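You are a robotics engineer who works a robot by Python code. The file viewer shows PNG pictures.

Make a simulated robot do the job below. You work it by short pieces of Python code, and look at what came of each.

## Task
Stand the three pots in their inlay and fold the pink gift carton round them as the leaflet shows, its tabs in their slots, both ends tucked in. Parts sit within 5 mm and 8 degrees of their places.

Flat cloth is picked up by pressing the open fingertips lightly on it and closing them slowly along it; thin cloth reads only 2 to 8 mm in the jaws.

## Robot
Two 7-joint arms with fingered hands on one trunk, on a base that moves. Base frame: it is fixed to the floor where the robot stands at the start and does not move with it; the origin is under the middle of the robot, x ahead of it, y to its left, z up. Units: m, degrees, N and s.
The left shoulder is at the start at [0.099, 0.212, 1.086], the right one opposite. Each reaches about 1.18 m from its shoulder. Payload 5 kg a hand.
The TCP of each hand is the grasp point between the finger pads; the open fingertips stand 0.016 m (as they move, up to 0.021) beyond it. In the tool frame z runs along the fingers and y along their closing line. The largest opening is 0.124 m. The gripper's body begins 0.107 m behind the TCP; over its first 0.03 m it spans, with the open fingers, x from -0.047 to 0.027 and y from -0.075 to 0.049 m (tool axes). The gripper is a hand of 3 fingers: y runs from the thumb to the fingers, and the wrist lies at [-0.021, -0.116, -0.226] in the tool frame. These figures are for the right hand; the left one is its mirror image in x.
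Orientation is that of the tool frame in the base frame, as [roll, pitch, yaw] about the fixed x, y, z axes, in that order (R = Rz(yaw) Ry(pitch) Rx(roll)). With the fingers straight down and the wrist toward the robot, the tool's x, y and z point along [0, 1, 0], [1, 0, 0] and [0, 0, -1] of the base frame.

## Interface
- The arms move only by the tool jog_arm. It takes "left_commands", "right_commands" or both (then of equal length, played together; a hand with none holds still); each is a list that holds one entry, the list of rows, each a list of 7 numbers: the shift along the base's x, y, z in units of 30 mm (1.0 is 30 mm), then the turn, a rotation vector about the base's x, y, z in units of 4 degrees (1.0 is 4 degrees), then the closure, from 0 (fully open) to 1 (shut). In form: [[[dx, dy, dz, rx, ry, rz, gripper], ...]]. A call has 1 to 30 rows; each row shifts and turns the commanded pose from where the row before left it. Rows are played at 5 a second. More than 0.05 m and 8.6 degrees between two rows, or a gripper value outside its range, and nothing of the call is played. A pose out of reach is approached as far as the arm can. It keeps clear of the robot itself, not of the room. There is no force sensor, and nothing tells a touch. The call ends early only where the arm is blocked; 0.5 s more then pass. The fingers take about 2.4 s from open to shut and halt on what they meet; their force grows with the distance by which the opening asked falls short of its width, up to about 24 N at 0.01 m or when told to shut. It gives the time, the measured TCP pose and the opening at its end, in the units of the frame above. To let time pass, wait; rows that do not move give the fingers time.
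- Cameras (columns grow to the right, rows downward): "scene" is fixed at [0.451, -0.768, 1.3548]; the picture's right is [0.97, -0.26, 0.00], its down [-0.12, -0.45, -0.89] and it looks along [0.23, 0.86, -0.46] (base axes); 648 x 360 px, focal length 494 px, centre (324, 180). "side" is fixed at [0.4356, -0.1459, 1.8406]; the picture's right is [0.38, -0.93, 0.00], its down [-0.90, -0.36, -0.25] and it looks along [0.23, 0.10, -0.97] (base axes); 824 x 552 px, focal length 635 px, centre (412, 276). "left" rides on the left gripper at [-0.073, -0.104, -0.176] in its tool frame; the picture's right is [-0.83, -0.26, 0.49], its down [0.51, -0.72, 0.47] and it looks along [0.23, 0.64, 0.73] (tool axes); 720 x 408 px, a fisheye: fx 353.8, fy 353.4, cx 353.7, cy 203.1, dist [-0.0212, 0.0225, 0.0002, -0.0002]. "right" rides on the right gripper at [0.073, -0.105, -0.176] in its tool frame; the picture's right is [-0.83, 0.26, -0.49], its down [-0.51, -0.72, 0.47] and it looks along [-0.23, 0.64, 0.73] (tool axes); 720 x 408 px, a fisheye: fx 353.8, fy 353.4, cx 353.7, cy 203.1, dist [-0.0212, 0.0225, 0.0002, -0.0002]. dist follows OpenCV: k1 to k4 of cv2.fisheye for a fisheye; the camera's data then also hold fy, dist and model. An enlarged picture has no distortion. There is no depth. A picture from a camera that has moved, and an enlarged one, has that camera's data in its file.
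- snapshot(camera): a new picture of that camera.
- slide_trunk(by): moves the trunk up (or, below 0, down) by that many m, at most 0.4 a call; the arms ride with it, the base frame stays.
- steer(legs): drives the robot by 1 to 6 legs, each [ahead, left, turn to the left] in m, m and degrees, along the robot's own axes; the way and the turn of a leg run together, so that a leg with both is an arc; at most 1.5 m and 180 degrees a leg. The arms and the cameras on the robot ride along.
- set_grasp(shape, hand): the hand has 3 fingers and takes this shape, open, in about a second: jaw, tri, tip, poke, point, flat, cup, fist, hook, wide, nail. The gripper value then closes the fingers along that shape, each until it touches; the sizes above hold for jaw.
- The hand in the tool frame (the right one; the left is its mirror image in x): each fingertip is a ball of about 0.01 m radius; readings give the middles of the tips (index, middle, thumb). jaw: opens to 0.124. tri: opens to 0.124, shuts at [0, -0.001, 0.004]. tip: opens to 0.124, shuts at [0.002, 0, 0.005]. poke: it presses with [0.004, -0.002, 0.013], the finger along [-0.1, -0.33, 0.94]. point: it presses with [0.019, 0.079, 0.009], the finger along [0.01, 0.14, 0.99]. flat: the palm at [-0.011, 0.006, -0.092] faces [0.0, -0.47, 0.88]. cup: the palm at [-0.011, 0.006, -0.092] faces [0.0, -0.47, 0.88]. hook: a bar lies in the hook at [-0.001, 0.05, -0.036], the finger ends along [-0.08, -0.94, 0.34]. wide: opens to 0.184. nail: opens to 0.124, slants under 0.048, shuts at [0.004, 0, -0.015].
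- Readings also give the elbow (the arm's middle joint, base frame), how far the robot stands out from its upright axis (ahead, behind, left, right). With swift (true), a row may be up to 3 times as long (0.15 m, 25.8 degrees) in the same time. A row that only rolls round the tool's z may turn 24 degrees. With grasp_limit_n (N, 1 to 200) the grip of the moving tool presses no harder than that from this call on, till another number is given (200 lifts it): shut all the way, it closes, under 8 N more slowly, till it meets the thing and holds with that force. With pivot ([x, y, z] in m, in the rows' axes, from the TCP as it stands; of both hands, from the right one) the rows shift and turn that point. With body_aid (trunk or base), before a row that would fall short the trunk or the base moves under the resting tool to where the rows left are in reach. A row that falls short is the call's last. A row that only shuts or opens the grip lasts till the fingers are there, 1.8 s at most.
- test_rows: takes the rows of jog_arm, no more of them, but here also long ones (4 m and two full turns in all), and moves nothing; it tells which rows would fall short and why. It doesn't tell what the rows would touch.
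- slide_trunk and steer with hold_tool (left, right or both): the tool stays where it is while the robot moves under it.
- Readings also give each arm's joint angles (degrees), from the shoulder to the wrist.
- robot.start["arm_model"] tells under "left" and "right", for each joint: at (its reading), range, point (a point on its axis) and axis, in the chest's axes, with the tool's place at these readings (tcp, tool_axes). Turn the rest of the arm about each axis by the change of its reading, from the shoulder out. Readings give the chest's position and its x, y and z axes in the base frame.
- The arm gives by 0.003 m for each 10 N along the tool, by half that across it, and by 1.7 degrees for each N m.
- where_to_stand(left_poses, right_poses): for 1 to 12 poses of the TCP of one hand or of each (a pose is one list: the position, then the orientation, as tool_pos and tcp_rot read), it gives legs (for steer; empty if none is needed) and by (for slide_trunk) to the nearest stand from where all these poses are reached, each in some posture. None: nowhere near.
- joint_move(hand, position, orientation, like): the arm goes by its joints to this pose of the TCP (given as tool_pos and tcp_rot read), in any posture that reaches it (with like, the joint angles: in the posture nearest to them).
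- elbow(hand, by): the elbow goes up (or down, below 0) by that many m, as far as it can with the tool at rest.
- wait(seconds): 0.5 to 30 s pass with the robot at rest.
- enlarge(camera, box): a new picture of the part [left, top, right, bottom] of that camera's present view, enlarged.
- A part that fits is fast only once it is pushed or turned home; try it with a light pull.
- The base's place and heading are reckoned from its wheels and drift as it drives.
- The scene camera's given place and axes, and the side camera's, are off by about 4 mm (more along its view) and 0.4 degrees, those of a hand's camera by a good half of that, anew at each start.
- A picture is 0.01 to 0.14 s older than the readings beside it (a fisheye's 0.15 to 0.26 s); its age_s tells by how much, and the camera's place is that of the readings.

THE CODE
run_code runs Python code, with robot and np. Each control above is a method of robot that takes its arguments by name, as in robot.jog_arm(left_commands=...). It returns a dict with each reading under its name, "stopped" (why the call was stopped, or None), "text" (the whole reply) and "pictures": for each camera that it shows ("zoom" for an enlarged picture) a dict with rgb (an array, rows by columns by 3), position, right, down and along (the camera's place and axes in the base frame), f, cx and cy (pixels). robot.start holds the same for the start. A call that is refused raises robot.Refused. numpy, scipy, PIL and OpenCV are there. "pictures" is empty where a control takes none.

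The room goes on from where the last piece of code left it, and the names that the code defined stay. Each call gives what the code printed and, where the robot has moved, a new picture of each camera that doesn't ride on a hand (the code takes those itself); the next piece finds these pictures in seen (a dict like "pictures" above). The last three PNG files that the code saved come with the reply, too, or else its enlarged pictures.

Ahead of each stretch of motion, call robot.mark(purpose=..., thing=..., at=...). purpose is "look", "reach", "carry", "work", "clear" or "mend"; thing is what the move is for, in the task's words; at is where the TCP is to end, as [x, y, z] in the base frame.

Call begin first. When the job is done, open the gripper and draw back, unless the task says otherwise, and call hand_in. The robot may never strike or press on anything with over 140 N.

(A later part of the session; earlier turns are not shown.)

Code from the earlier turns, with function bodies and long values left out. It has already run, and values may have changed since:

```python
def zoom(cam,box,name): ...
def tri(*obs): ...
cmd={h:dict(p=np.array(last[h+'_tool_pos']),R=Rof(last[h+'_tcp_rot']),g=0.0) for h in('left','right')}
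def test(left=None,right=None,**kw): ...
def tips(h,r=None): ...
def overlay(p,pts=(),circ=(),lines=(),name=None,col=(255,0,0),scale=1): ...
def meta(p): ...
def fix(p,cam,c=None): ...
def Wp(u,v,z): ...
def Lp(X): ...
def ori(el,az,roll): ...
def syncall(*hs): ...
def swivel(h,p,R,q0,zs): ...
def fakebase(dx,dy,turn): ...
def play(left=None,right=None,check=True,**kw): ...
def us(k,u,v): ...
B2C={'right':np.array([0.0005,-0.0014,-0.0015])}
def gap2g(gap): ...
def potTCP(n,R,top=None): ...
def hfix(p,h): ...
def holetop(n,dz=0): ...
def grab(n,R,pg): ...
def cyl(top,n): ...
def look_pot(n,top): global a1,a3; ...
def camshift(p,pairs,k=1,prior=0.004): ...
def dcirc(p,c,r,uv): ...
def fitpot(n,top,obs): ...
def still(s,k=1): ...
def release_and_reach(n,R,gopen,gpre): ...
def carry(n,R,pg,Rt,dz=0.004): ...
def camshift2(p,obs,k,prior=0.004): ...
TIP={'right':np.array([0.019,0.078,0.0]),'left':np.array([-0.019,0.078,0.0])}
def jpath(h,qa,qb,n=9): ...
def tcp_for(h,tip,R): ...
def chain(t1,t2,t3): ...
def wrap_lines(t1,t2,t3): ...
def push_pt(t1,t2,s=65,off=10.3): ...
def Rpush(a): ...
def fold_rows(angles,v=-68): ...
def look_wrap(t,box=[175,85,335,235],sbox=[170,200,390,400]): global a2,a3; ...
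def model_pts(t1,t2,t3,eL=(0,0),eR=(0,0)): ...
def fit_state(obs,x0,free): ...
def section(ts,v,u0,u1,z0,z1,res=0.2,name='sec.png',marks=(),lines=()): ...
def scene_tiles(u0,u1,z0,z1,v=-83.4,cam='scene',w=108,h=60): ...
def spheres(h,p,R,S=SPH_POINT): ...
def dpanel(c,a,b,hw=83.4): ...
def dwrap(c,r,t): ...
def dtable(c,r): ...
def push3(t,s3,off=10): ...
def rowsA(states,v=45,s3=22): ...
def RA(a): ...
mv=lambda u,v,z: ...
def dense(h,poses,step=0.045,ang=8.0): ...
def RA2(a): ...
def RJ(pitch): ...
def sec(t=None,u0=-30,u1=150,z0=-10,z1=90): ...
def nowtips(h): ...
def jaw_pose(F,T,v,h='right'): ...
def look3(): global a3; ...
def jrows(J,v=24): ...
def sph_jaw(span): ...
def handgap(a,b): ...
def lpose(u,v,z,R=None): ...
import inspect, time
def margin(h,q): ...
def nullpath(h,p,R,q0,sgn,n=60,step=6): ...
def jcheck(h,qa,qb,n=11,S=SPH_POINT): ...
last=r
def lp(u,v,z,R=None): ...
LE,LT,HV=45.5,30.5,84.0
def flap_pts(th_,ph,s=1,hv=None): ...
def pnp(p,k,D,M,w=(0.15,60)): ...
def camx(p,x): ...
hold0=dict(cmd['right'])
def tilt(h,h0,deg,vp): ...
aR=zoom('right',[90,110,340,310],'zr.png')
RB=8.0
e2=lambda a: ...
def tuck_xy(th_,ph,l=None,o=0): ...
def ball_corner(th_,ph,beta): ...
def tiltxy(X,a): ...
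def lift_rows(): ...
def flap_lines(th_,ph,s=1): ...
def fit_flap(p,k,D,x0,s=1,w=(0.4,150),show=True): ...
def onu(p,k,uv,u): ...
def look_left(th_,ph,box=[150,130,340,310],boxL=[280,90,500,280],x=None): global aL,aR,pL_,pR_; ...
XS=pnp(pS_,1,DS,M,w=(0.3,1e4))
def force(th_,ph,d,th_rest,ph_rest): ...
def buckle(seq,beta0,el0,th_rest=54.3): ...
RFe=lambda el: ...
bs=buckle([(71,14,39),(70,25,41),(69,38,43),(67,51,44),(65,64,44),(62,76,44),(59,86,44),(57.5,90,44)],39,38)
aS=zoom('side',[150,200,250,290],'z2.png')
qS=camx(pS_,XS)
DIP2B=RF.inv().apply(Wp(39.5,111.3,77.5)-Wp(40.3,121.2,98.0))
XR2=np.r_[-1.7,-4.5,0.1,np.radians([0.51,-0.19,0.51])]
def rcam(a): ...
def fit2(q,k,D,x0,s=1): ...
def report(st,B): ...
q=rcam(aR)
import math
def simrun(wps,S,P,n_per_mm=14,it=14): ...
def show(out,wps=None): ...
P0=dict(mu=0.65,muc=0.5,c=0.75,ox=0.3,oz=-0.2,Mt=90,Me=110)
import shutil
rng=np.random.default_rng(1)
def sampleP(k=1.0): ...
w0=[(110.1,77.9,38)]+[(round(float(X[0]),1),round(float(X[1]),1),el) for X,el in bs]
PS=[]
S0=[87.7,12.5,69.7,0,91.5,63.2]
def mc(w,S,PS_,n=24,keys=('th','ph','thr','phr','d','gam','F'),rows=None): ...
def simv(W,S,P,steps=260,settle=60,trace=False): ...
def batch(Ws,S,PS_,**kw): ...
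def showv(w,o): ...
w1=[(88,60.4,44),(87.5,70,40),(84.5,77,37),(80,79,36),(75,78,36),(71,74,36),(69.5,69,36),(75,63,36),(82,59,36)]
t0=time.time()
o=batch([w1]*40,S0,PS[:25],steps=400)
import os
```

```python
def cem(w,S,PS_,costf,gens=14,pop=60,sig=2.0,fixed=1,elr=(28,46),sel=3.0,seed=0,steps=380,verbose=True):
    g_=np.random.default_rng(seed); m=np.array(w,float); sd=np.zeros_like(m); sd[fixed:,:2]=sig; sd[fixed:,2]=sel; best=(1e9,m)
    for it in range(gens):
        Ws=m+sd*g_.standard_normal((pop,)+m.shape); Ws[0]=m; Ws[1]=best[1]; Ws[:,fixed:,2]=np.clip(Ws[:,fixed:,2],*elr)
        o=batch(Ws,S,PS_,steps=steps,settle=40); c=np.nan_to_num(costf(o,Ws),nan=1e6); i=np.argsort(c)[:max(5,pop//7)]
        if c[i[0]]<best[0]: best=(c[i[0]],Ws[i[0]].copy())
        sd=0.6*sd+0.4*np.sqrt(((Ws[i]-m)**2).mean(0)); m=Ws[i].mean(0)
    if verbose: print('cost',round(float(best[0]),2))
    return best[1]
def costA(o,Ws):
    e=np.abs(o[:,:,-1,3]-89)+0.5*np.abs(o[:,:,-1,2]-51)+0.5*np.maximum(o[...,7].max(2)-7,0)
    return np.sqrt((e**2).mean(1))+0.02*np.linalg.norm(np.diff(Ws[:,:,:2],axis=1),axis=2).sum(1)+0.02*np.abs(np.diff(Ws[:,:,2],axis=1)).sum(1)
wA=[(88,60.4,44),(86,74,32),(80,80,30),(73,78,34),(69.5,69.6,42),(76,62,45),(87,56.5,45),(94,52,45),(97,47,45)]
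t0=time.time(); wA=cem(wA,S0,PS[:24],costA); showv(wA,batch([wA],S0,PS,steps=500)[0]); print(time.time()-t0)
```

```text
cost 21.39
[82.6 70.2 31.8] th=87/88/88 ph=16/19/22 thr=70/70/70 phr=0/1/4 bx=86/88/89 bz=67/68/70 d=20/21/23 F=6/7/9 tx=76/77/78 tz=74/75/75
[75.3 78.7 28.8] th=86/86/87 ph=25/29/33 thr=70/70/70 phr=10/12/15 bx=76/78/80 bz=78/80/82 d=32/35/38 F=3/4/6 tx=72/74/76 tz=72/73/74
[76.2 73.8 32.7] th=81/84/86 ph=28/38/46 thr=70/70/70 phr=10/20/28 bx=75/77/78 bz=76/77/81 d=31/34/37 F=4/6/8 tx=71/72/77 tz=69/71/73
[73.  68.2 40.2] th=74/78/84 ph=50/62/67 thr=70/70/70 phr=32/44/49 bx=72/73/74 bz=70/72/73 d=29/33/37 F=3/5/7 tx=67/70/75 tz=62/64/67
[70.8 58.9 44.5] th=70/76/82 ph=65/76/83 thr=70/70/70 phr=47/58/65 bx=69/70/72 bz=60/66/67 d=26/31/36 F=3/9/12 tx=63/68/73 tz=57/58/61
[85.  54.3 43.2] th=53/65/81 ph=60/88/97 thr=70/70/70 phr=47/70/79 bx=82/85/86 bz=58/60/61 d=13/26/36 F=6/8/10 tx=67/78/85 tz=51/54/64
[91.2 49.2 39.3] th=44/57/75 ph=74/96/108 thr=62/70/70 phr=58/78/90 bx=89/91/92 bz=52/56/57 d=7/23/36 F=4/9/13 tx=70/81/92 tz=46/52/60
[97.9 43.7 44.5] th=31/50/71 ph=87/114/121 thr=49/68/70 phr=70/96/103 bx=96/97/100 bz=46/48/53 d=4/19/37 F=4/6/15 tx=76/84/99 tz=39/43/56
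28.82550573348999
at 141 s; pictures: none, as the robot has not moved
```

```python
wB=[(88,60.4,44),(85,73,38),(70,72,34),(80,83,32),(94,86,30),(92,77,33),(85,71,38),(83,63,42),(92,54,44),(97,47,44)]
t0=time.time(); wB=cem(wB,S0,PS[:24],costA,steps=450); showv(wB,batch([wB],S0,PS,steps=600)[0]); print(time.time()-t0)
```

```text
cost 6.58
[79.1 71.3 40.3] th=87/87/88 ph=22/26/29 thr=70/70/70 phr=4/8/11 bx=83/85/86 bz=68/70/72 d=21/23/25 F=6/7/9 tx=73/74/75 tz=73/73/74
[68.8 72.6 35.6] th=85/87/87 ph=40/43/48 thr=70/70/70 phr=22/25/30 bx=70/75/76 bz=72/73/76 d=27/29/34 F=6/7/9 tx=66/67/68 tz=68/69/70
[83.8 84.5 34.1] th=76/78/80 ph=25/28/32 thr=70/70/70 phr=22/25/30 bx=83/84/85 bz=83/84/85 d=39/40/42 F=0/0/0 tx=82/85/87 tz=73/74/74
[95.2 87.4 32.6] th=71/72/73 ph=23/26/30 thr=70/70/70 phr=22/25/30 bx=94/95/96 bz=86/87/88 d=43/44/45 F=0/0/0 tx=92/95/96 tz=73/73/74
[95.6 76.3 31.9] th=66/67/68 ph=28/33/38 thr=70/70/70 phr=22/25/30 bx=95/96/97 bz=79/80/80 d=37/38/38 F=4/5/6 tx=94/96/98 tz=71/72/72
[85.8 68.6 33.9] th=62/64/68 ph=49/63/70 thr=70/70/70 phr=31/45/52 bx=85/86/87 bz=71/73/76 d=35/37/38 F=4/7/8 tx=84/86/88 tz=63/65/69
[85.4 62.4 44.6] th=56/57/59 ph=71/80/86 thr=70/70/70 phr=53/62/68 bx=84/84/86 bz=64/66/69 d=35/37/38 F=4/6/7 tx=84/87/88 tz=56/59/62
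[93.3 53.4 44.8] th=40/42/44 ph=91/99/104 thr=58/60/62 phr=73/81/86 bx=91/92/94 bz=55/57/59 d=35/37/38 F=4/6/7 tx=92/94/96 tz=47/50/53
[98.7 48.2 41.8] th=30/32/34 ph=100/107/112 thr=48/50/52 phr=82/89/94 bx=97/98/99 bz=50/52/54 d=35/37/38 F=4/5/6 tx=98/100/102 tz=42/44/47
37.401731729507446
at 141 s; pictures: none, as the robot has not moved
```

```python
w1=[(88,60.4,44),(85.5,71,40),(78,75,36),(69.5,72.5,34),(80,83,33),(95,87,33)]
showv(w1,batch([w1],S0,PS,steps=600)[0])
def lrows(w,u=39.5,roll=-106): return [lp(u,x,z,ori(el,-90,roll)) for x,z,el in w]
def gaps(sl): return [handgap(spheres('left',a[0],a[1]),spheres('right',hold0['p'],hold0['R'],sph_jaw(98))) for a in sl]
print(gaps(lrows(w1[1:])))
for a in lrows(w1[1:])+lrows(wB[-3:]):
    c,r_=spheres('left',a[0],a[1]); print(c[[1,5,9,10]].round().tolist(),dtable(c,r_).min().round())
```

```text
[85.5 71.  40. ] th=88/88/88 ph=14/15/17 thr=70/70/70 phr=0/0/0 bx=88/89/90 bz=68/69/71 d=21/22/24 F=4/5/6 tx=78/79/80 tz=75/75/75
[78 75 36] th=87/87/87 ph=25/28/31 thr=70/70/70 phr=7/10/13 bx=81/83/84 bz=73/74/75 d=26/28/29 F=5/6/7 tx=73/74/74 tz=72/73/74
[69.5 72.5 34. ] th=85/87/87 ph=39/42/47 thr=70/70/70 phr=21/24/29 bx=73/75/77 bz=71/73/75 d=27/28/32 F=6/7/9 tx=66/67/68 tz=68/69/70
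[80 83 33] th=77/80/82 ph=25/28/31 thr=70/70/70 phr=21/24/29 bx=79/80/81 bz=82/83/84 d=38/40/41 F=0/0/1 tx=79/82/85 tz=73/74/74
[95 87 33] th=71/72/73 ph=22/25/29 thr=70/70/70 phr=21/24/29 bx=94/95/96 bz=85/87/88 d=42/43/45 F=0/0/0 tx=92/95/97 tz=73/74/74
[(34.8, (8, 18)), (33.9, (8, 18)), (34.3, (8, 18)), (34.8, (8, 18)), (43.1, (7, 18))]
[[37.0, 97.0, 82.0], [1.0, 101.0, 104.0], [-25.0, 120.0, 78.0], [-57.0, 117.0, 89.0]] 63.0
[[37.0, 91.0, 85.0], [1.0, 96.0, 107.0], [-25.0, 113.0, 79.0], [-57.0, 111.0, 91.0]] 67.0
[[37.0, 82.0, 82.0], [1.0, 88.0, 104.0], [-25.0, 105.0, 76.0], [-57.0, 103.0, 87.0]] 63.0
[[37.0, 93.0, 92.0], [1.0, 99.0, 114.0], [-25.0, 115.0, 86.0], [-57.0, 114.0, 97.0]] 73.0
[[37.0, 108.0, 96.0], [1.0, 114.0, 118.0], [-25.0, 130.0, 90.0], [-57.0, 129.0, 101.0]] 77.0
[[37.0, 96.0, 74.0], [1.0, 98.0, 96.0], [-25.0, 119.0, 72.0], [-57.0, 116.0, 83.0]] 55.0
[[37.0, 104.0, 65.0], [1.0, 106.0, 87.0], [-25.0, 127.0, 63.0], [-57.0, 123.0, 74.0]] 46.0
[[37.0, 110.0, 59.0], [1.0, 113.0, 81.0], [-25.0, 133.0, 56.0], [-57.0, 130.0, 67.0]] 40.0
at 141 s; pictures: none, as the robot has not moved
```

```python
robot.mark(purpose='work',thing="bend the tuck of the yellow end flap",at=[float(x) for x in lrows(w1[-1:])[0][0]])
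play(right=[(hold0['p'],hold0['R'],1.0)],grasp_limit_n=12,quiet=True)
wq=[(86.5,66,42),(85.5,71,40),(78,75,36),(73,74,35),(69.5,72.5,34),(69.5,72.5,34),(74,78,33),(82,84,33),(91,87,33),(95,87,33)]
play(left=still(lrows(wq)))
OFF=np.array([0,0.]); XR2_=XR2
def look_left(th_,ph,box=[160,110,360,310],side=True):
    global aR,q,aS,qS
    aR=zoom('right',box,'zr.png'); q=rcam(aR)
    ball=cmd['left']['p']-B2C['left']+cmd['left']['R'].apply(TIP['left']); print('ball cmd',Lp(ball).round(1),'read',Lp(tips('left')[0]).round(1))
    overlay(q,lines=flap_lines(th_,ph),circ=[(ball-mv(1,*OFF),RB/1000)],name='zr.png',scale=1.5,col=(0,0,255))
    if side: aS=zoom('side',[150,200,250,290],'z2.png'); qS=camx(fix(aS,'side'),XS)
look_left(71,25)
aL=zoom('left',[280,90,500,280],'zl.png')
```

```text
left [0.5137, 0.2231, 0.9517] [-156.8, 53.4, 129.0] gap 0.0 err mm [-0.  -0.1  0.4] deg [0.2 0.3 0.1] q [55.7, 46.3, -61.2, 137.8, 19.0, -60.1, 120.7]
right [0.6076, 0.1708, 0.9048] [176.4, -0.1, 100.9] gap 0.074 err mm [ 0.4 -0.2  2. ] deg [ 0.1  0.  -0.1] q [58.2, 44.1, -51.0, 129.4, 22.9, -87.1, 57.6]
t 144.5 stopped None
ball cmd [39.5 95.  87. ] read [37.5 92.3 87. ]
at 145 s; pictures: scene, side, zr.png, z2.png, zl.png
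```

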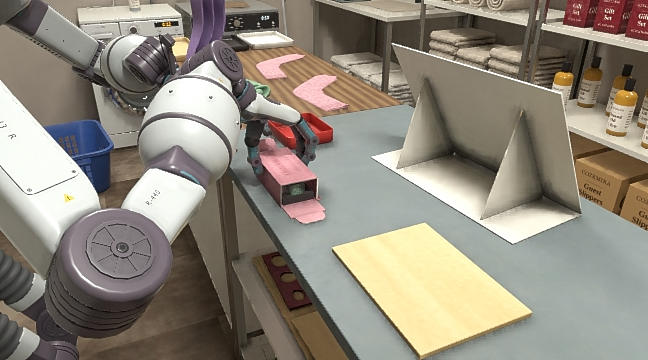

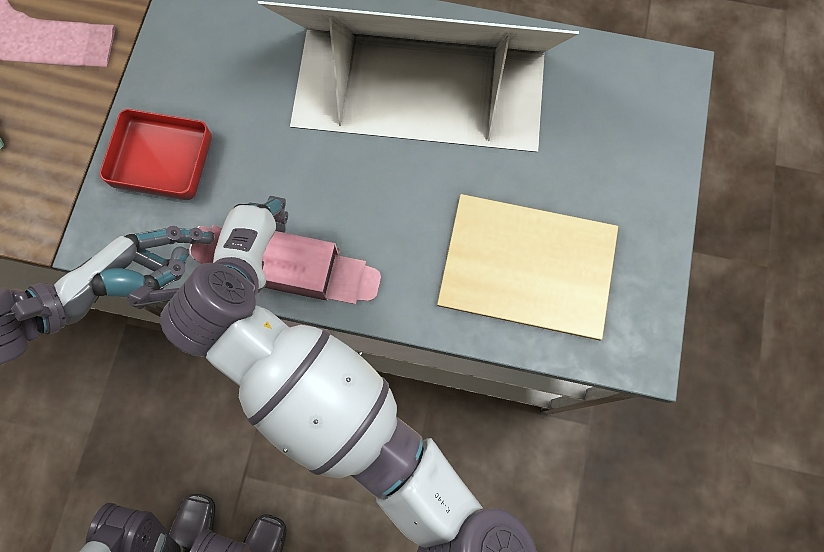

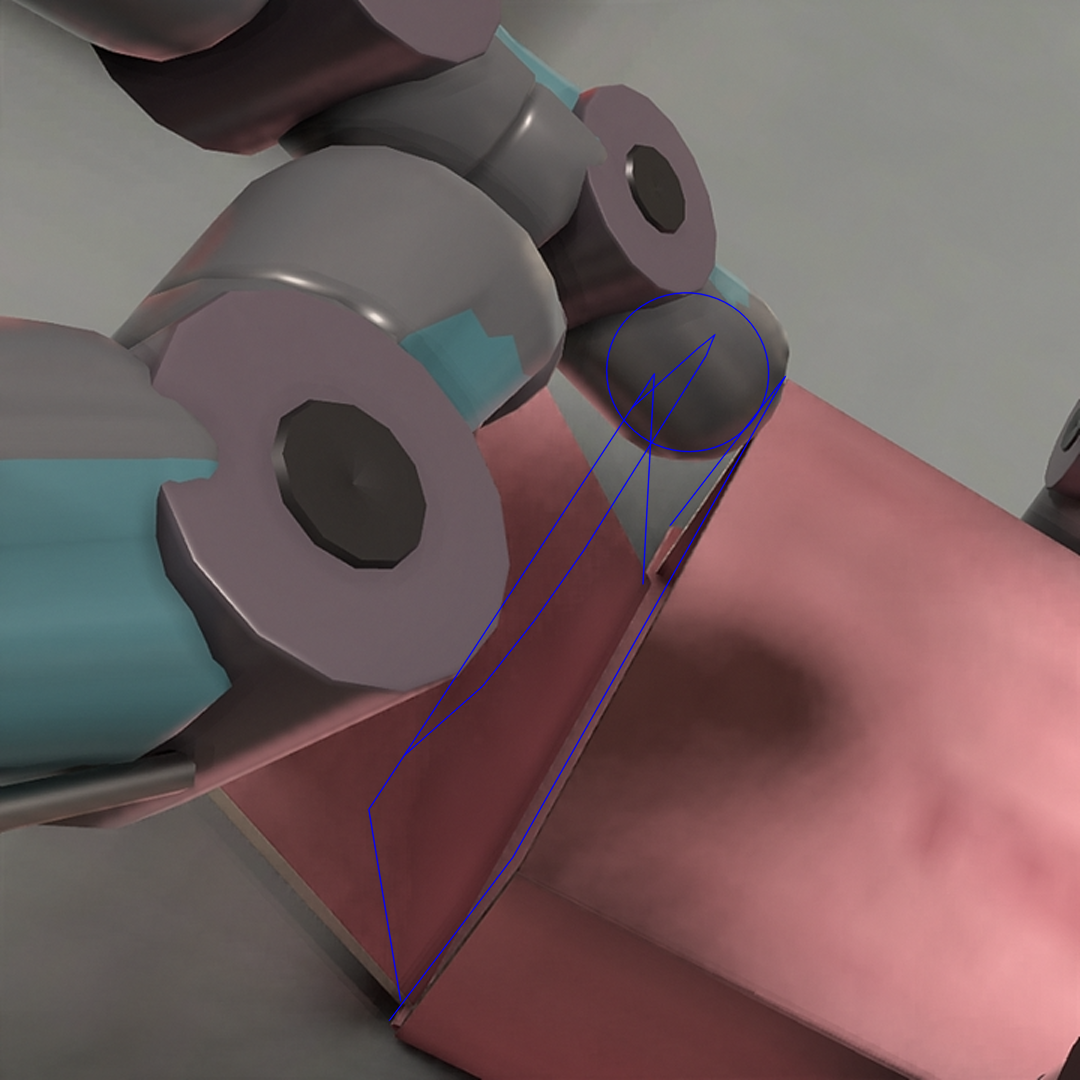

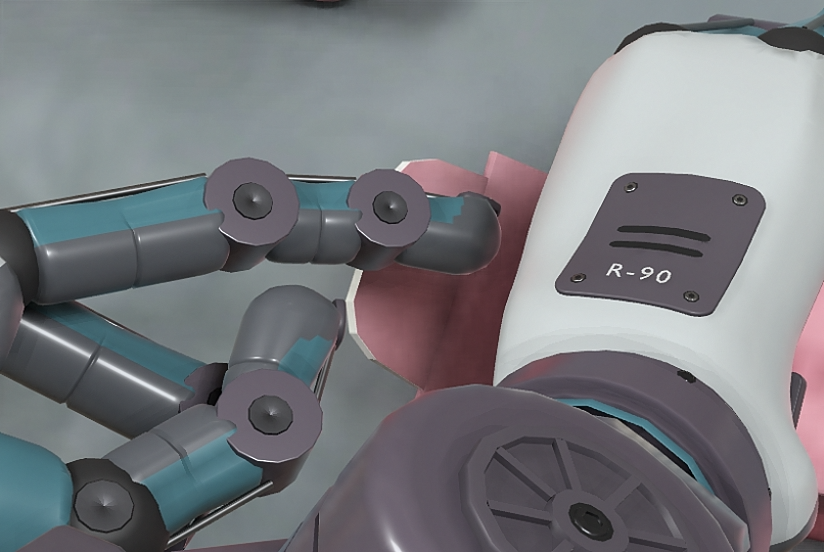

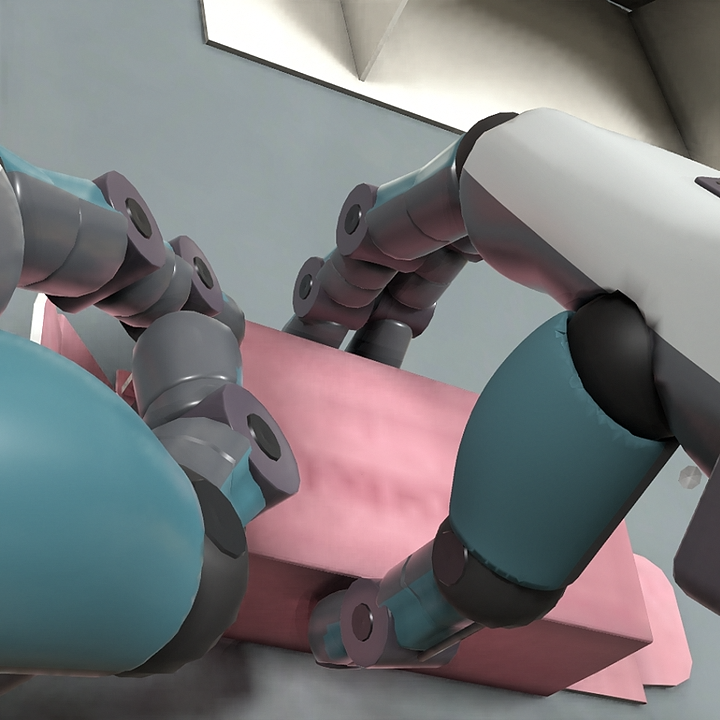

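```python
aS=zoom('side',[180,215,230,270],'z2.png'); qS=camx(fix(aS,'side'),XS)
overlay(qS,lines=flap_lines(48,15),name='z2.png',scale=1.6,col=(0,0,255))
aR=zoom('right',[130,130,330,330],'zr.png'); q=rcam(aR); overlay(q,lines=flap_lines(48,15),name='zr.png',scale=1.4,col=(0,0,255))
aL=zoom('left',[270,150,340,220],'zl.png'); overlay(hfix(aL,'left'),lines=flap_lines(48,15),name='zl.png',scale=1.2,col=(0,0,255))
```

```text
at 145 s; pictures: z2.png, zr.png, zl.png
```

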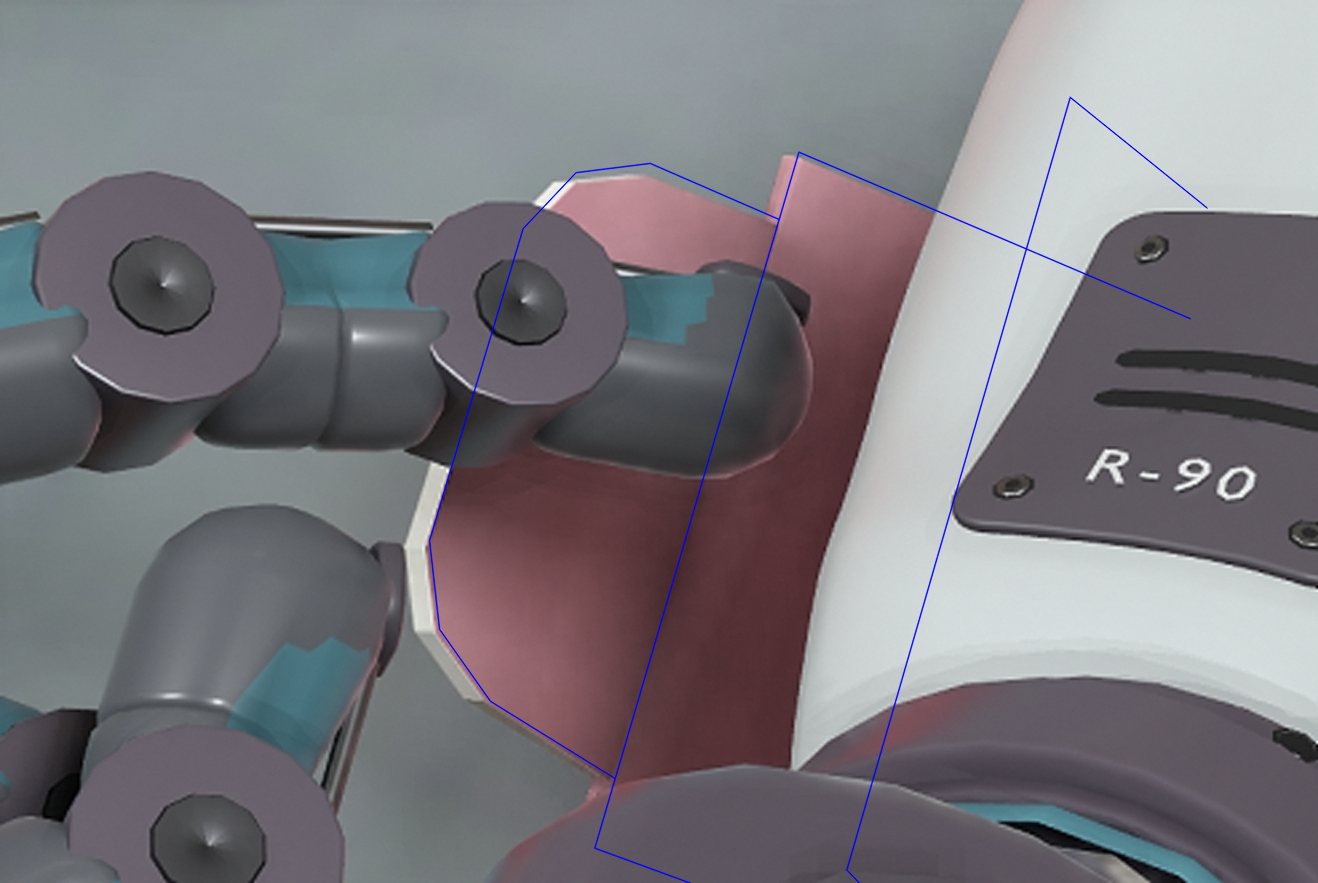

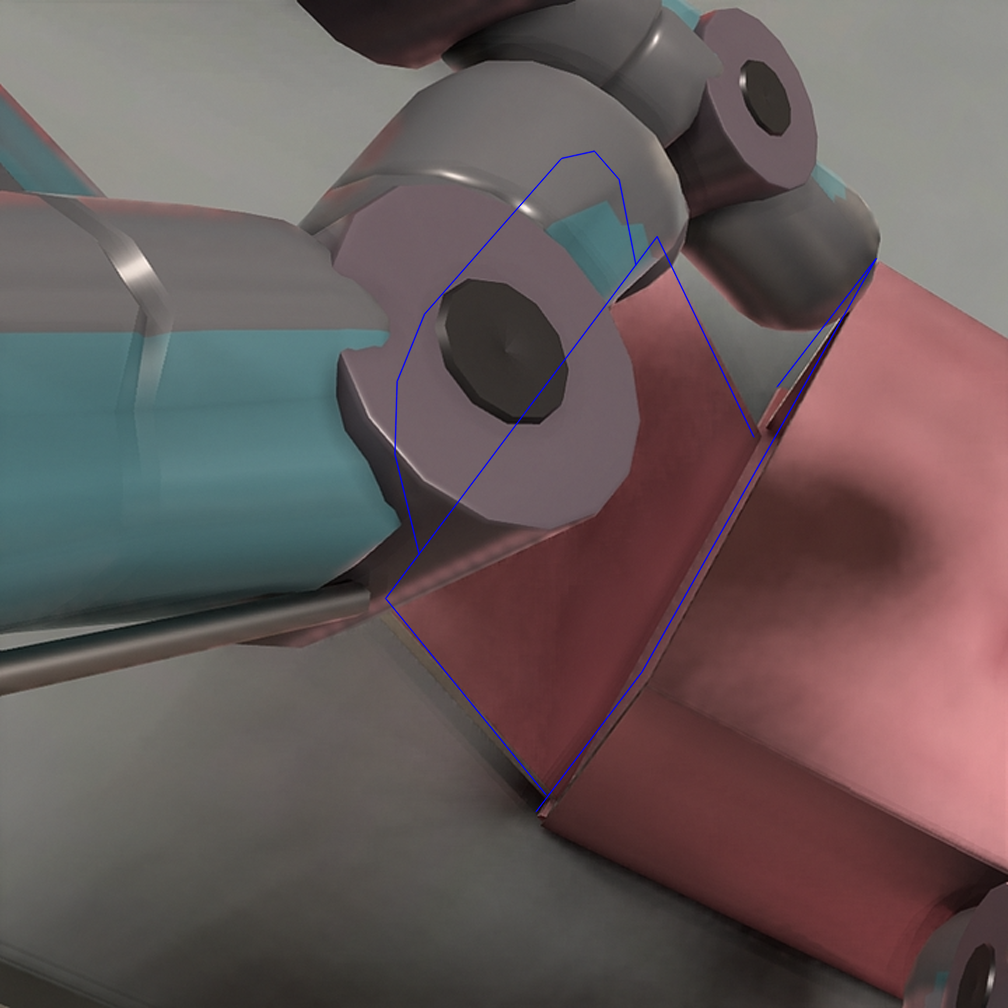

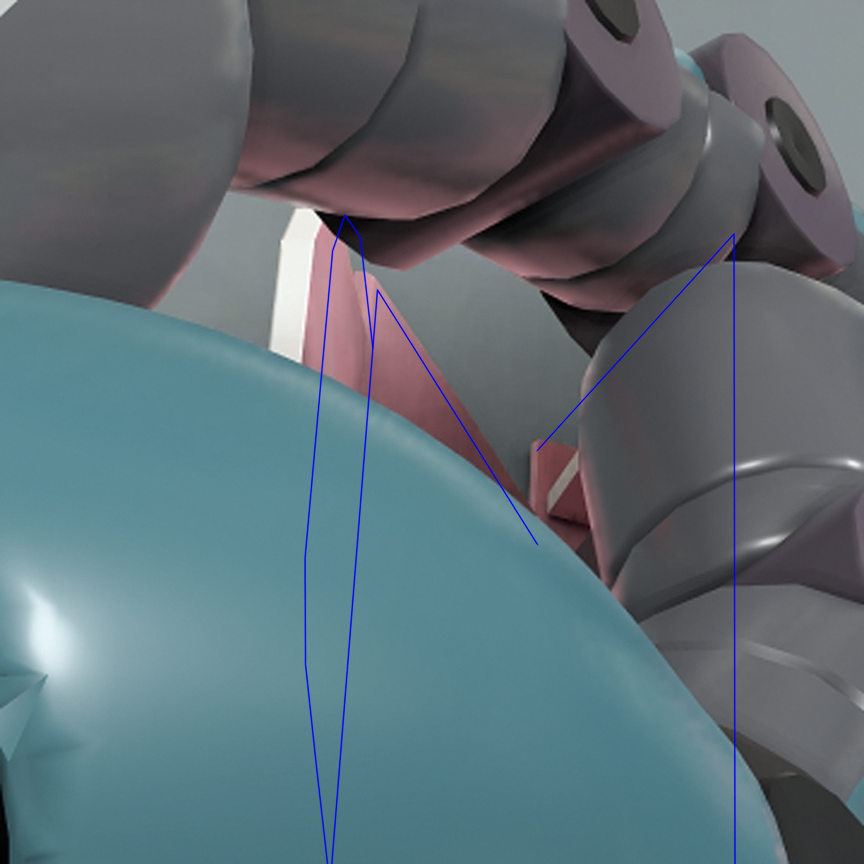

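```python
src=inspect.getsource(simv)
src=src.replace("mu,muc,c,ox,oz,Mt,Me=[P[k].astype(f32) for k in('mu','muc','c','ox','oz','Mt','Me')]; E=f32(math.radians(18));",
 "mu,muc,c,ox,oz,ke,kt,Ee,Et,ae,at=[P[k].astype(f32) for k in('mu','muc','c','ox','oz','ke','kt','Ee','Et','ae','at')]; ke=ke*57.3; kt=kt*57.3; Ee=Ee/57.3; Et=Et/57.3;")
src=src.replace("thr=np.clip(thr,th-E,th+E); phr=np.clip(phr,ph-E,ph+E)","thr=np.clip(thr,ae*(th-Ee),np.maximum(ae*(th+Ee),th)); phr=np.clip(phr,at*(ph-Et),np.maximum(at*(ph+Et),ph))")
src=src.replace("Qa=-Me*(th-thr)/E; Qb=-Mt*(ph-phr)/E","Qa=-ke*(th-thr); Qb=-kt*(ph-phr)")
SIMSRC=src; exec(src)
g_=np.random.default_rng(3); N=9000
Ee=g_.uniform(3,40,N); ae=47.5/(88-Ee); ae=np.minimum(ae,1)
same=g_.random(N)<0.5
PP=dict(mu=g_.uniform(0.45,1.1,N),muc=g_.uniform(0.3,0.9,N),c=g_.uniform(0.45,1.0,N),ox=g_.uniform(-1.2,1.5,N),oz=g_.uniform(-1.7,1.2,N),ke=np.exp(g_.uniform(np.log(0.8),np.log(6),N)),Ee=Ee,ae=ae)
PP['kt']=PP['ke']*np.exp(g_.uniform(np.log(0.7),np.log(6),N)); PP['Et']=np.where(same,Ee,g_.uniform(3,40,N)); PP['at']=np.where(same,ae,g_.uniform(0.5,1,N))
wh=[(138.1,57.7,38),(138.1,57.7,38),(123.9,70,38),(115.3,75.3,38),(110.1,77.9,38),(106.8,76.3,39),(102.2,76.4,41),(96.7,76,43),(92.7,73.7,44),(88,66,44),(88,60.4,44),(85.5,71,40),(78,75,36),(69.5,72.5,34),(74,78,33),(82,84,33),(95,87,33)]
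S=np.zeros((N,6)); S[:,0]=47;S[:,1]=7;S[:,2]=np.maximum(0,ae*(45-Ee));S[:,4]=139.8;S[:,5]=56.5
t0=time.time(); O=simv(np.tile(np.array(wh,float),(N,1,1)),S,PP,steps=420,settle=120); print(time.time()-t0)
res=np.stack([(O[:,0,1]-7.2)/2.5,(O[:,3,0]-72.3)/1.3,(O[:,3,1]-5.2)/2.5,(O[:,9,0]-87.7)/1,(O[:,9,1]-11)/1.5,(O[:,9,4]-91.2)/0.8,(O[:,9,5]-63.3)/0.9,(O[:,9,7]-5.7)/1.5,(O[:,-1,3]-13.5)/2],1)
chi=np.nan_to_num((res**2).sum(1),nan=1e9); idx=np.argsort(chi)[:60]; print(chi[idx].round(1)[::6]); print(same[idx].mean())
for k in PP: print(k,np.percentile(PP[k][idx],[5,25,50,75,95]).round(2))
print('kt/ke',np.percentile((PP['kt']/PP['ke'])[idx],[5,25,50,75,95]).round(2),'max phi',np.percentile(O[idx,12,1],[5,50,95]),'F',np.percentile(O[idx,12,7],[5,50,95]))
print(res[idx].mean(0).round(1))
```

```text
13.24656057357788
[1.7 2.8 3.2 3.7 4.  4.3 4.5 4.7 5.  5.2]
0.6
mu [0.5  0.59 0.71 0.83 1.02]
muc [0.31 0.41 0.57 0.7  0.83]
c [0.54 0.67 0.77 0.89 0.98]
ox [-0.87 -0.15  0.25  0.76  1.4 ]
oz [-1.31 -1.03 -0.41  0.04  0.71]
ke [1.21 1.76 2.17 3.05 3.95]
Ee [ 3.97 14.07 17.36 20.77 29.47]
ae [0.57 0.64 0.67 0.71 0.81]
kt [ 3.67  4.65  5.9   6.72 10.51]
Et [ 4.74 14.37 17.1  19.95 23.21]
at [0.53 0.64 0.68 0.72 0.89]
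kt/ke [1.85 2.18 2.5  2.96 3.71] max phi [19.4719 36.9027 40.2549] F [ 1.9512  9.239  13.3003]
[-0.9  0.   0.3  0.1  0.3  0.4 -0.   0.3  0.1]
at 145 s; pictures: none, as the robot has not moved
```

```python
SIMSRC=SIMSRC.replace("Qa=-ke*(th-thr);","Qa=-ke*(th-thr)-8000*np.minimum(th,0);"); exec(SIMSRC)
idx=np.argsort(chi)[:120]; PS=[{k:float(PP[k][i]) for k in PP} for i in idx]
g_=np.random.default_rng(5); g_.shuffle(PS)
for p in PS: p['ox']=g_.uniform(-1.5,1.5); p['oz']=g_.uniform(-1.5,1.5)
for p in PS[::6]: p.update(kt=p['ke']*g_.uniform(0.9,1.5),at=1.0,Et=g_.uniform(20,35),ae=1.0,Ee=40.5)
S1=[47.5,13.5,47.5,13.5,136,70]
PM={k:float(np.median([p[k] for p in PS])) for k in PS[0]}; PM.update(ox=0,oz=0); print(PM)
def design(seq,beta0,el0,P=PM,thr=47.5,phr=13.5,d0=None):
    out=[]
    for t_,ph,el in seq:
        b=beta0+el-el0; ex=t_+ph-90-b
        if ex<=0: d=LT; X=tuck_xy(t_,ph,29.6)+8.2*e2(b)
        else: d=29.6-7.6*np.radians(ex); X=tuck_xy(t_,ph,d,-8.3)
        phr=max(phr,P['at']*(ph-P['Et'])); Mt=P['kt']*(ph-phr); Mh=P['ke']*(t_-thr); Fn=Mt/d
        Ft=(Fn*(d+LE*np.cos(np.radians(ph)))-Mh)/(LE*np.sin(np.radians(ph))); F=Fn*e2(t_+ph+90)-Ft*e2(t_+ph)
        out.append((*(X+P['c']*F),el))
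    return out
w=[(136,70,58),(136,67,58)]+design([(43,27,58),(36,48,58),(28,70,58),(22,90,56),(22,110,45),(36,110,30)],42,58)
showv(w,batch([w],S1,PS,steps=600)[0])
def costB(o,Ws):
    f=o[:,:,-1]; e=0.5*np.abs(f[...,1]-106)+0.3*np.abs(f[...,0]-38)+1.5*np.maximum(f[...,6]-20.5,0)+1.0*np.maximum(14-f[...,6],0)+0.5*np.maximum(o[...,7].max(2)-14,0)+0.5*np.maximum(o[...,1].max(2)-118,0)
    return np.sqrt((e**2).mean(1))+0.02*np.linalg.norm(np.diff(Ws[:,:,:2],axis=1),axis=2).sum(1)+0.01*np.abs(np.diff(Ws[:,:,2],axis=1)).sum(1)
t0=time.time(); wC=cem(w,S1,PS[:30],costB,steps=450,elr=(20,60),gens=16); showv(wC,batch([wC],S1,PS,steps=600)[0]); print(time.time()-t0)
```

```text
{'mu': 0.72008147020524, 'muc': 0.5776053065980764, 'c': 0.7719769173419493, 'ox': 0, 'oz': 0, 'ke': 2.2211228872972866, 'Ee': 21.11660075167678, 'ae': 0.7101923107402701, 'kt': 5.310438592102069, 'Et': 18.999994839946986, 'at': 0.693964931363062}
[136  67  58] th=47/48/48 ph=14/14/14 thr=47/48/48 phr=14/14/14 bx=135/136/137 bz=66/67/68 d=39/39/41 F=0/0/1 tx=130/130/130 tz=60/60/60
[129.5  58.7  58. ] th=34/42/46 ph=18/28/49 thr=39/45/48 phr=14/14/25 bx=131/133/135 bz=61/64/65 d=36/37/38 F=5/8/12 tx=126/128/129 tz=56/59/60
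[125.5  54.8  58. ] th=26/34/45 ph=23/50/72 thr=30/41/48 phr=14/21/47 bx=126/130/133 bz=56/61/65 d=35/36/37 F=3/11/17 tx=121/125/128 tz=50/56/60
[122.3  49.8  58. ] th=21/25/41 ph=32/72/88 thr=23/34/48 phr=14/37/64 bx=122/126/132 bz=51/55/62 d=34/35/36 F=3/9/19 tx=117/121/127 tz=45/50/59
[118.   43.4  56. ] th=15/18/28 ph=67/92/105 thr=18/28/48 phr=34/51/81 bx=118/122/127 bz=45/49/56 d=32/34/35 F=3/9/18 tx=112/117/122 tz=38/43/52
[110.6  36.5  45. ] th=16/18/25 ph=91/113/126 thr=17/27/48 phr=47/65/102 bx=110/114/119 bz=38/42/50 d=25/30/32 F=2/9/19 tx=102/108/113 tz=32/37/47
[102.8  39.3  30. ] th=30/31/38 ph=90/114/130 thr=17/27/48 phr=47/66/106 bx=102/106/109 bz=40/45/53 d=21/27/28 F=2/9/19 tx=92/98/102 tz=34/41/51
cost 13.07
[137.   67.2  60. ] th=48/48/48 ph=14/14/14 thr=48/48/48 phr=14/14/14 bx=136/137/138 bz=66/67/69 d=39/40/42 F=0/0/0 tx=130/130/130 tz=60/60/60
[129.5  58.8  58.3] th=35/43/46 ph=18/27/48 thr=40/46/48 phr=14/14/24 bx=131/133/135 bz=61/64/65 d=36/37/37 F=5/8/12 tx=125/128/128 tz=56/60/60
[129.   54.9  59. ] th=27/37/44 ph=21/36/65 thr=32/42/48 phr=14/14/39 bx=130/134/136 bz=57/61/64 d=35/36/37 F=4/10/15 tx=124/129/130 tz=51/57/59
[128.5  51.5  59.2] th=22/29/41 ph=23/53/74 thr=26/38/48 phr=14/24/49 bx=129/133/137 bz=53/57/62 d=35/36/37 F=3/10/17 tx=123/128/132 tz=48/53/57
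[115.3  45.4  58.9] th=20/23/32 ph=67/92/105 thr=21/31/48 phr=33/51/81 bx=115/119/123 bz=47/51/58 d=31/33/35 F=3/9/18 tx=109/113/118 tz=41/45/54
[111.7  36.4  47. ] th=16/18/26 ph=87/112/124 thr=16/27/48 phr=45/64/101 bx=111/115/120 bz=38/42/50 d=22/30/32 F=3/9/19 tx=101/108/114 tz=32/37/48
[100.7  42.5  20. ] th=37/39/48 ph=80/108/124 thr=17/27/48 phr=46/64/102 bx=100/104/107 bz=44/49/56 d=16/25/27 F=2/9/19 tx=86/94/99 tz=37/45/57
30.26089859008789
at 145 s; pictures: none, as the robot has not moved
```

```python
wq=[(104,87,37),(116,85,43),(127,80,50),(135,73,56),(137.5,69,58)]
sl=lrows(wq); print(gaps(sl)); print(gaps(lrows([(129,58,58),(122,50,58),(115,45,58),(111,36,47),(101,42,20),(88,48,20)])))
for a in lrows([(122,50,58),(111,36,47),(101,42,20),(88,48,20)]):
    c,r_=spheres('left',a[0],a[1]); print(c[[1,5,9,10]].round().tolist(),dtable(c,r_).min().round())
test(left=dense('left',sl+lrows([(129,58,58),(122,50,58),(115,45,58),(111,36,47),(101,42,20),(88,48,20)])))
robot.mark(purpose='reach',thing="tip of the yellow end flap's tuck",at=[float(x) for x in sl[-1][0]])
play(left=still(sl))
look_left(47.5,13.5,box=[140,120,340,320])
```

```text
[(43.5, (7, 18)), (44.7, (8, 18)), (44.4, (8, 18)), (43.9, (17, 18)), (38.9, (17, 18))]
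[(27.2, (17, 18)), (18.9, (17, 18)), (12.8, (17, 18)), (28.0, (17, 18)), (68.5, (0, 0)), (58.6, (0, 0))]
[[37.0, 130.0, 64.0], [1.0, 127.0, 86.0], [-25.0, 153.0, 67.0], [-57.0, 147.0, 77.0]] 42.0
[[37.0, 121.0, 48.0], [1.0, 122.0, 70.0], [-25.0, 145.0, 47.0], [-57.0, 140.0, 58.0]] 28.0
[[37.0, 116.0, 48.0], [1.0, 127.0, 68.0], [-25.0, 136.0, 37.0], [-57.0, 137.0, 48.0]] 24.0
[[37.0, 103.0, 54.0], [1.0, 114.0, 74.0], [-25.0, 123.0, 43.0], [-57.0, 124.0, 54.0]] 30.0
every row is in reach
left fingertips at the last pose, as now bent (base frame): [[0.592, 0.233, 0.91], [0.489, 0.282, 0.926], [0.551, 0.252, 0.935]]
left [0.5054, 0.2634, 0.9338] [-170.4, 30.9, 119.6] gap 0.0 err mm [-0.4 -0.6  1.5] deg [-0.2 -0.3  0. ] q [66.6, 43.4, -67.3, 139.1, 24.3, -85.6, 111.5]
right [0.6077, 0.1708, 0.9049] [176.4, -0.1, 100.9] gap 0.0741 err mm [ 0.5 -0.2  2.1] deg [ 0.1  0.  -0.1] q [58.2, 44.1, -51.0, 129.4, 22.9, -87.1, 57.6]
t 145.9 stopped None
ball cmd [ 39.5 137.5  69. ] read [ 37.  134.1  70.8]
at 146 s; pictures: scene, side, zr.png, z2.png
```

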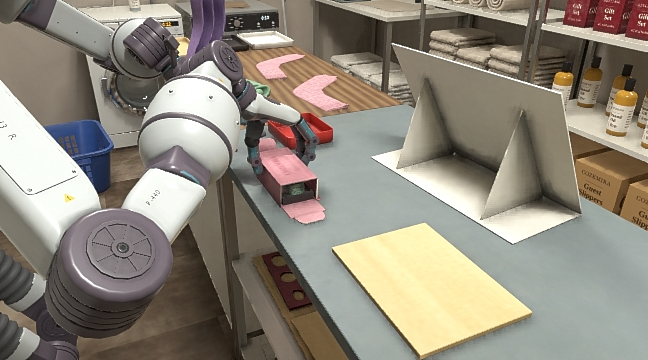

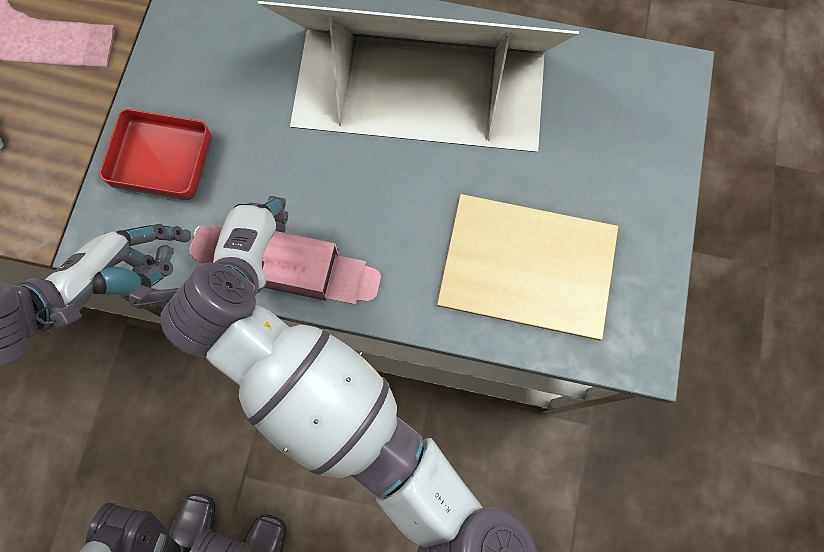

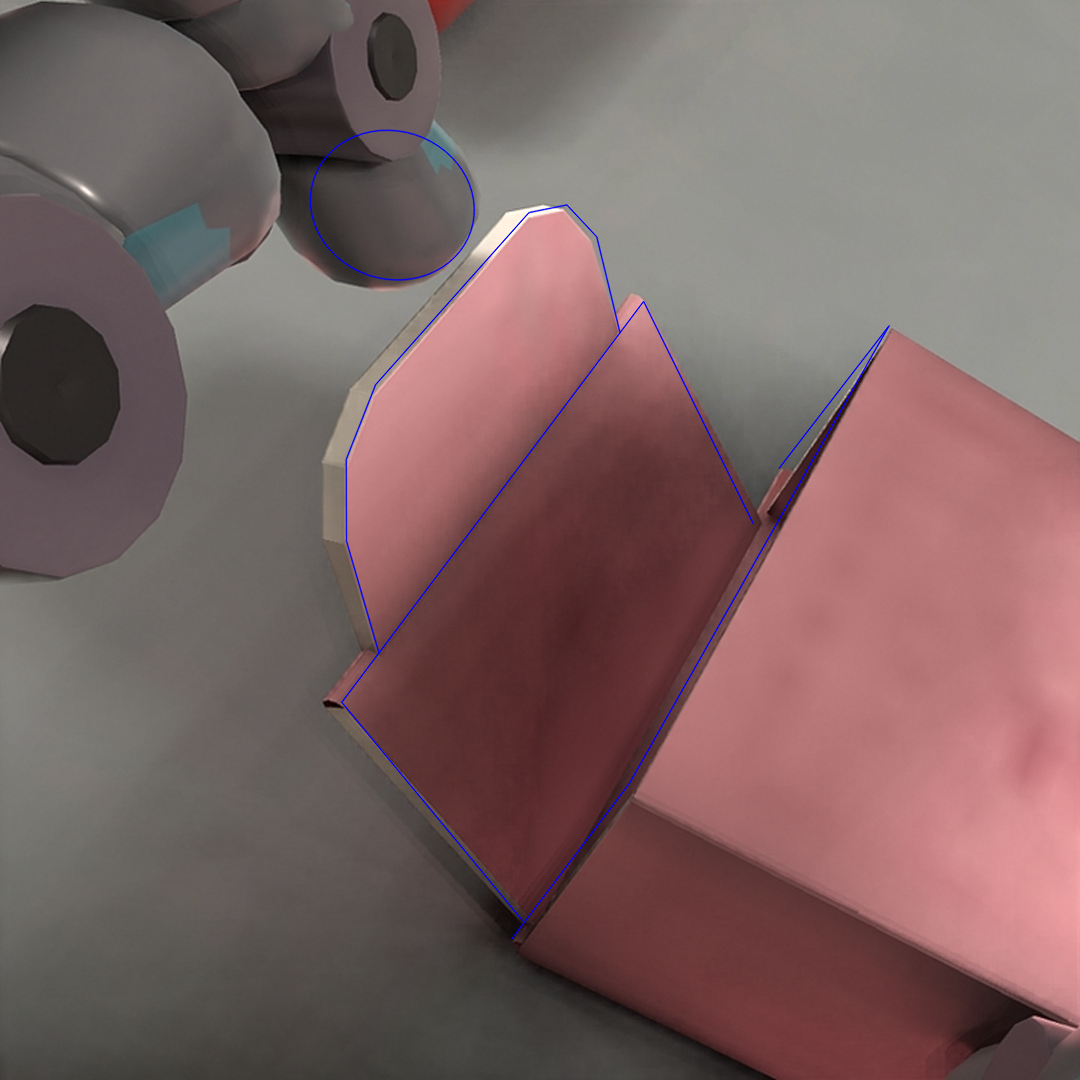

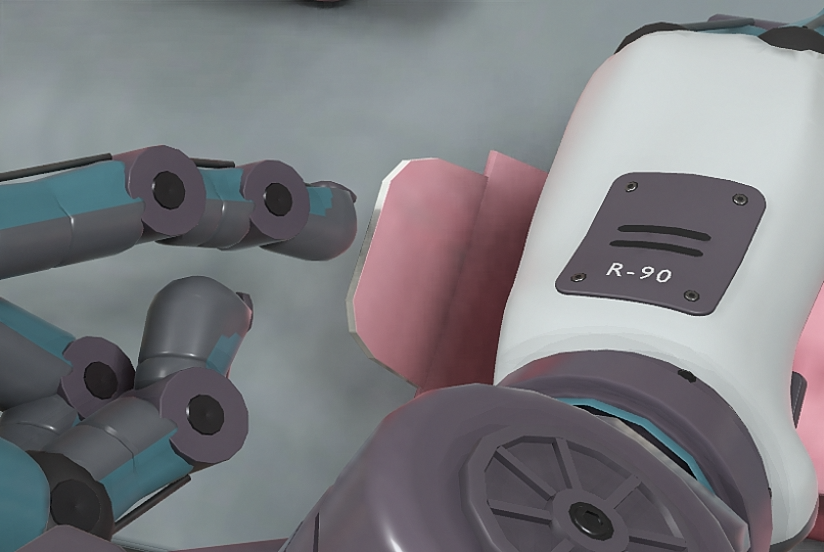

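```python
D=dict(C3=(890,326),c1=(516,942),far=(783,469),ff=(637,299),fn=(335,704),t1=(594,243),t2=(563,211),t3=(527,215),t4=(375,391),t5=(346,464),t6=(344,542),t3o=(506,213),t4o=(351,388),t5o=(323,461),t6o=(323,539))
q1,st=fit_flap(q,1.5,D,[47.5,13.5],w=(0.6,300))
M=flap_pts(*st); pS_=fix(aS,'side')
XS=pnp(pS_,1,dict(t1=(437,158),t2=(410,161),t3=(391,184),t2o=(402,162),t3o=(383,181),t4=(355,300),t4o=(346,297),t5=(358,334),t5o=(350,331),t6=(374,358),ff=(493,152)),M,w=(0.3,1e4)); qS=camx(pS_,XS)
def ballfrom(q,k,a,qS,b):
    X,e=tri((q,*us(k,*a)),(qS,*b)); B=Lp(X+cmd['left']['R'].apply(DIP2B)); c_=Lp(cmd['left']['p']-B2C['left']+cmd['left']['R'].apply(TIP['left']))
    print('dip',Lp(X).round(1),e,'ball',B.round(1),'true-cmd',(B-c_).round(1)); return B
B=ballfrom(q1,1.5,(393,57),qS,(277,199)); print(Lp(tri((q1,*us(1.5,390,207)),(qS,322,225))[0]))
report(st,B); d=B[1:]-tuck_xy(*st,29.6); print('beta',np.degrees(np.arctan2(d[1],d[0])),np.linalg.norm(d))
overlay(q1,lines=flap_lines(*st),circ=[(Wp(*B),RB/1000)],name='zr.png',scale=1.5,col=(0,0,255))
```

```text
cam [0.2 0.3 0.3] [ 0.13  0.1  -0.13] theta,phi [45.6 16.9] tip [129.9  59.6] crease [115.8  32.5] res {'C3': 0.9, 'c1': 0.9, 'far': 1.0, 'ff': 2.9, 'fn': 0.5, 't1': 1.9, 't2': 1.4, 't3': 1.6, 't4': 0.7, 't5': 1.0, 't6': 2.0, 't3o': 1.2, 't4o': 2.5, 't5o': 1.2, 't6o': 0.6}
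pnp [-3.7 -2.5 11. ] [-0.  0.  0.] res 3.3
dip [ 36.7 141.1  91.4] [0.0, 0.0] ball [ 37.5 138.8  68.8] true-cmd [-2.   1.3 -0.2]
[ 37.9594 138.0285  69.5096]
ball [ 37.5 138.8  68.8] d 42.8 off 2.4
fulcrum d 1.2 off 35.2
beta 47.12849593701599 13.686726376788725
at 146 s; pictures: zr.png
```

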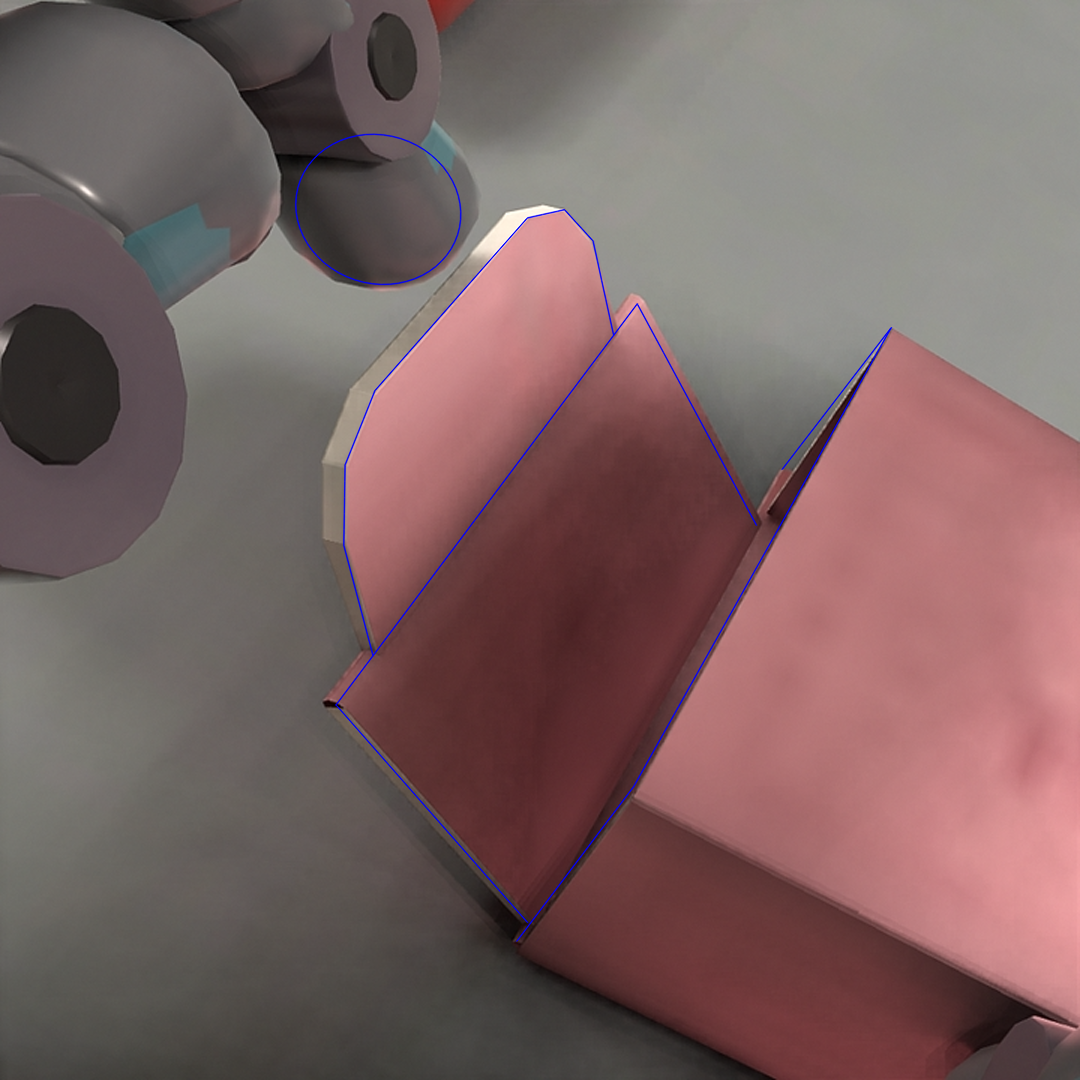

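```python
XR2=XR2+np.r_[0.2,0.3,0.3,np.radians([0.13,0.1,-0.13])]
S1=[45.6,16.9,45.6,16.9,138.5,69]
for p in PS: p['ox']=1+g_.uniform(-1,1); p['oz']=g_.uniform(-1,1)
wq=[(137.5,69,58),(133,63.5,58),(129,58.5,58),(125.5,54.3,57),(122,50,56)]
showv(wq,batch([wq],S1,PS,steps=600)[0])
sl=lrows(wq[1:]); print(gaps(sl))
robot.mark(purpose='work',thing="bend the tuck of the yellow end flap",at=[float(x) for x in sl[-1][0]])
play(left=still(sl))
OFF=np.array([-4,-5.]); look_left(27,70,box=[140,120,340,320]); print(last['left_fingertips'][0])
```

```text
[133.   63.5  58. ] th=43/44/45 ph=18/20/24 thr=44/46/46 phr=17/17/17 bx=135/135/136 bz=64/65/66 d=38/38/38 F=2/3/4 tx=129/130/130 tz=59/59/60
[129.   58.5  58. ] th=34/40/43 ph=23/31/48 thr=38/43/46 phr=17/17/21 bx=132/134/135 bz=61/63/65 d=36/37/38 F=5/8/11 tx=126/129/129 tz=55/58/59
[125.5  54.3  57. ] th=26/34/42 ph=28/48/70 thr=29/40/46 phr=17/20/45 bx=128/131/134 bz=56/60/63 d=35/36/37 F=3/10/15 tx=122/126/129 tz=50/56/59
[122  50  56] th=21/26/38 ph=38/70/85 thr=24/34/46 phr=17/36/61 bx=124/127/132 bz=52/55/62 d=34/35/36 F=3/9/18 tx=118/122/127 tz=46/50/58
[(32.8, (17, 18)), (27.5, (17, 18)), (24.9, (17, 18)), (22.3, (17, 18))]
left [0.508, 0.2477, 0.9139] [-169.8, 32.6, 120.1] gap 0.1192 err mm [-0.7 -1.1  0.5] deg [ 0.1 -0.3  0.2] q [64.7, 42.1, -68.8, 137.4, 20.8, -83.0, 112.8]
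right [0.6076, 0.1708, 0.9048] [176.4, -0.1, 100.8] gap 0.0737 err mm [ 0.4 -0.2  2. ] deg [ 0.1  0.  -0.2] q [58.2, 44.1, -51.0, 129.4, 22.7, -87.2, 57.7]
t 147.4 stopped None
ball cmd [ 39.5 122.   50. ] read [ 37.2 118.1  50.2]
[-0.0191, 0.0784, 0.0004]
at 147 s; pictures: scene, side, zr.png, z2.png
```

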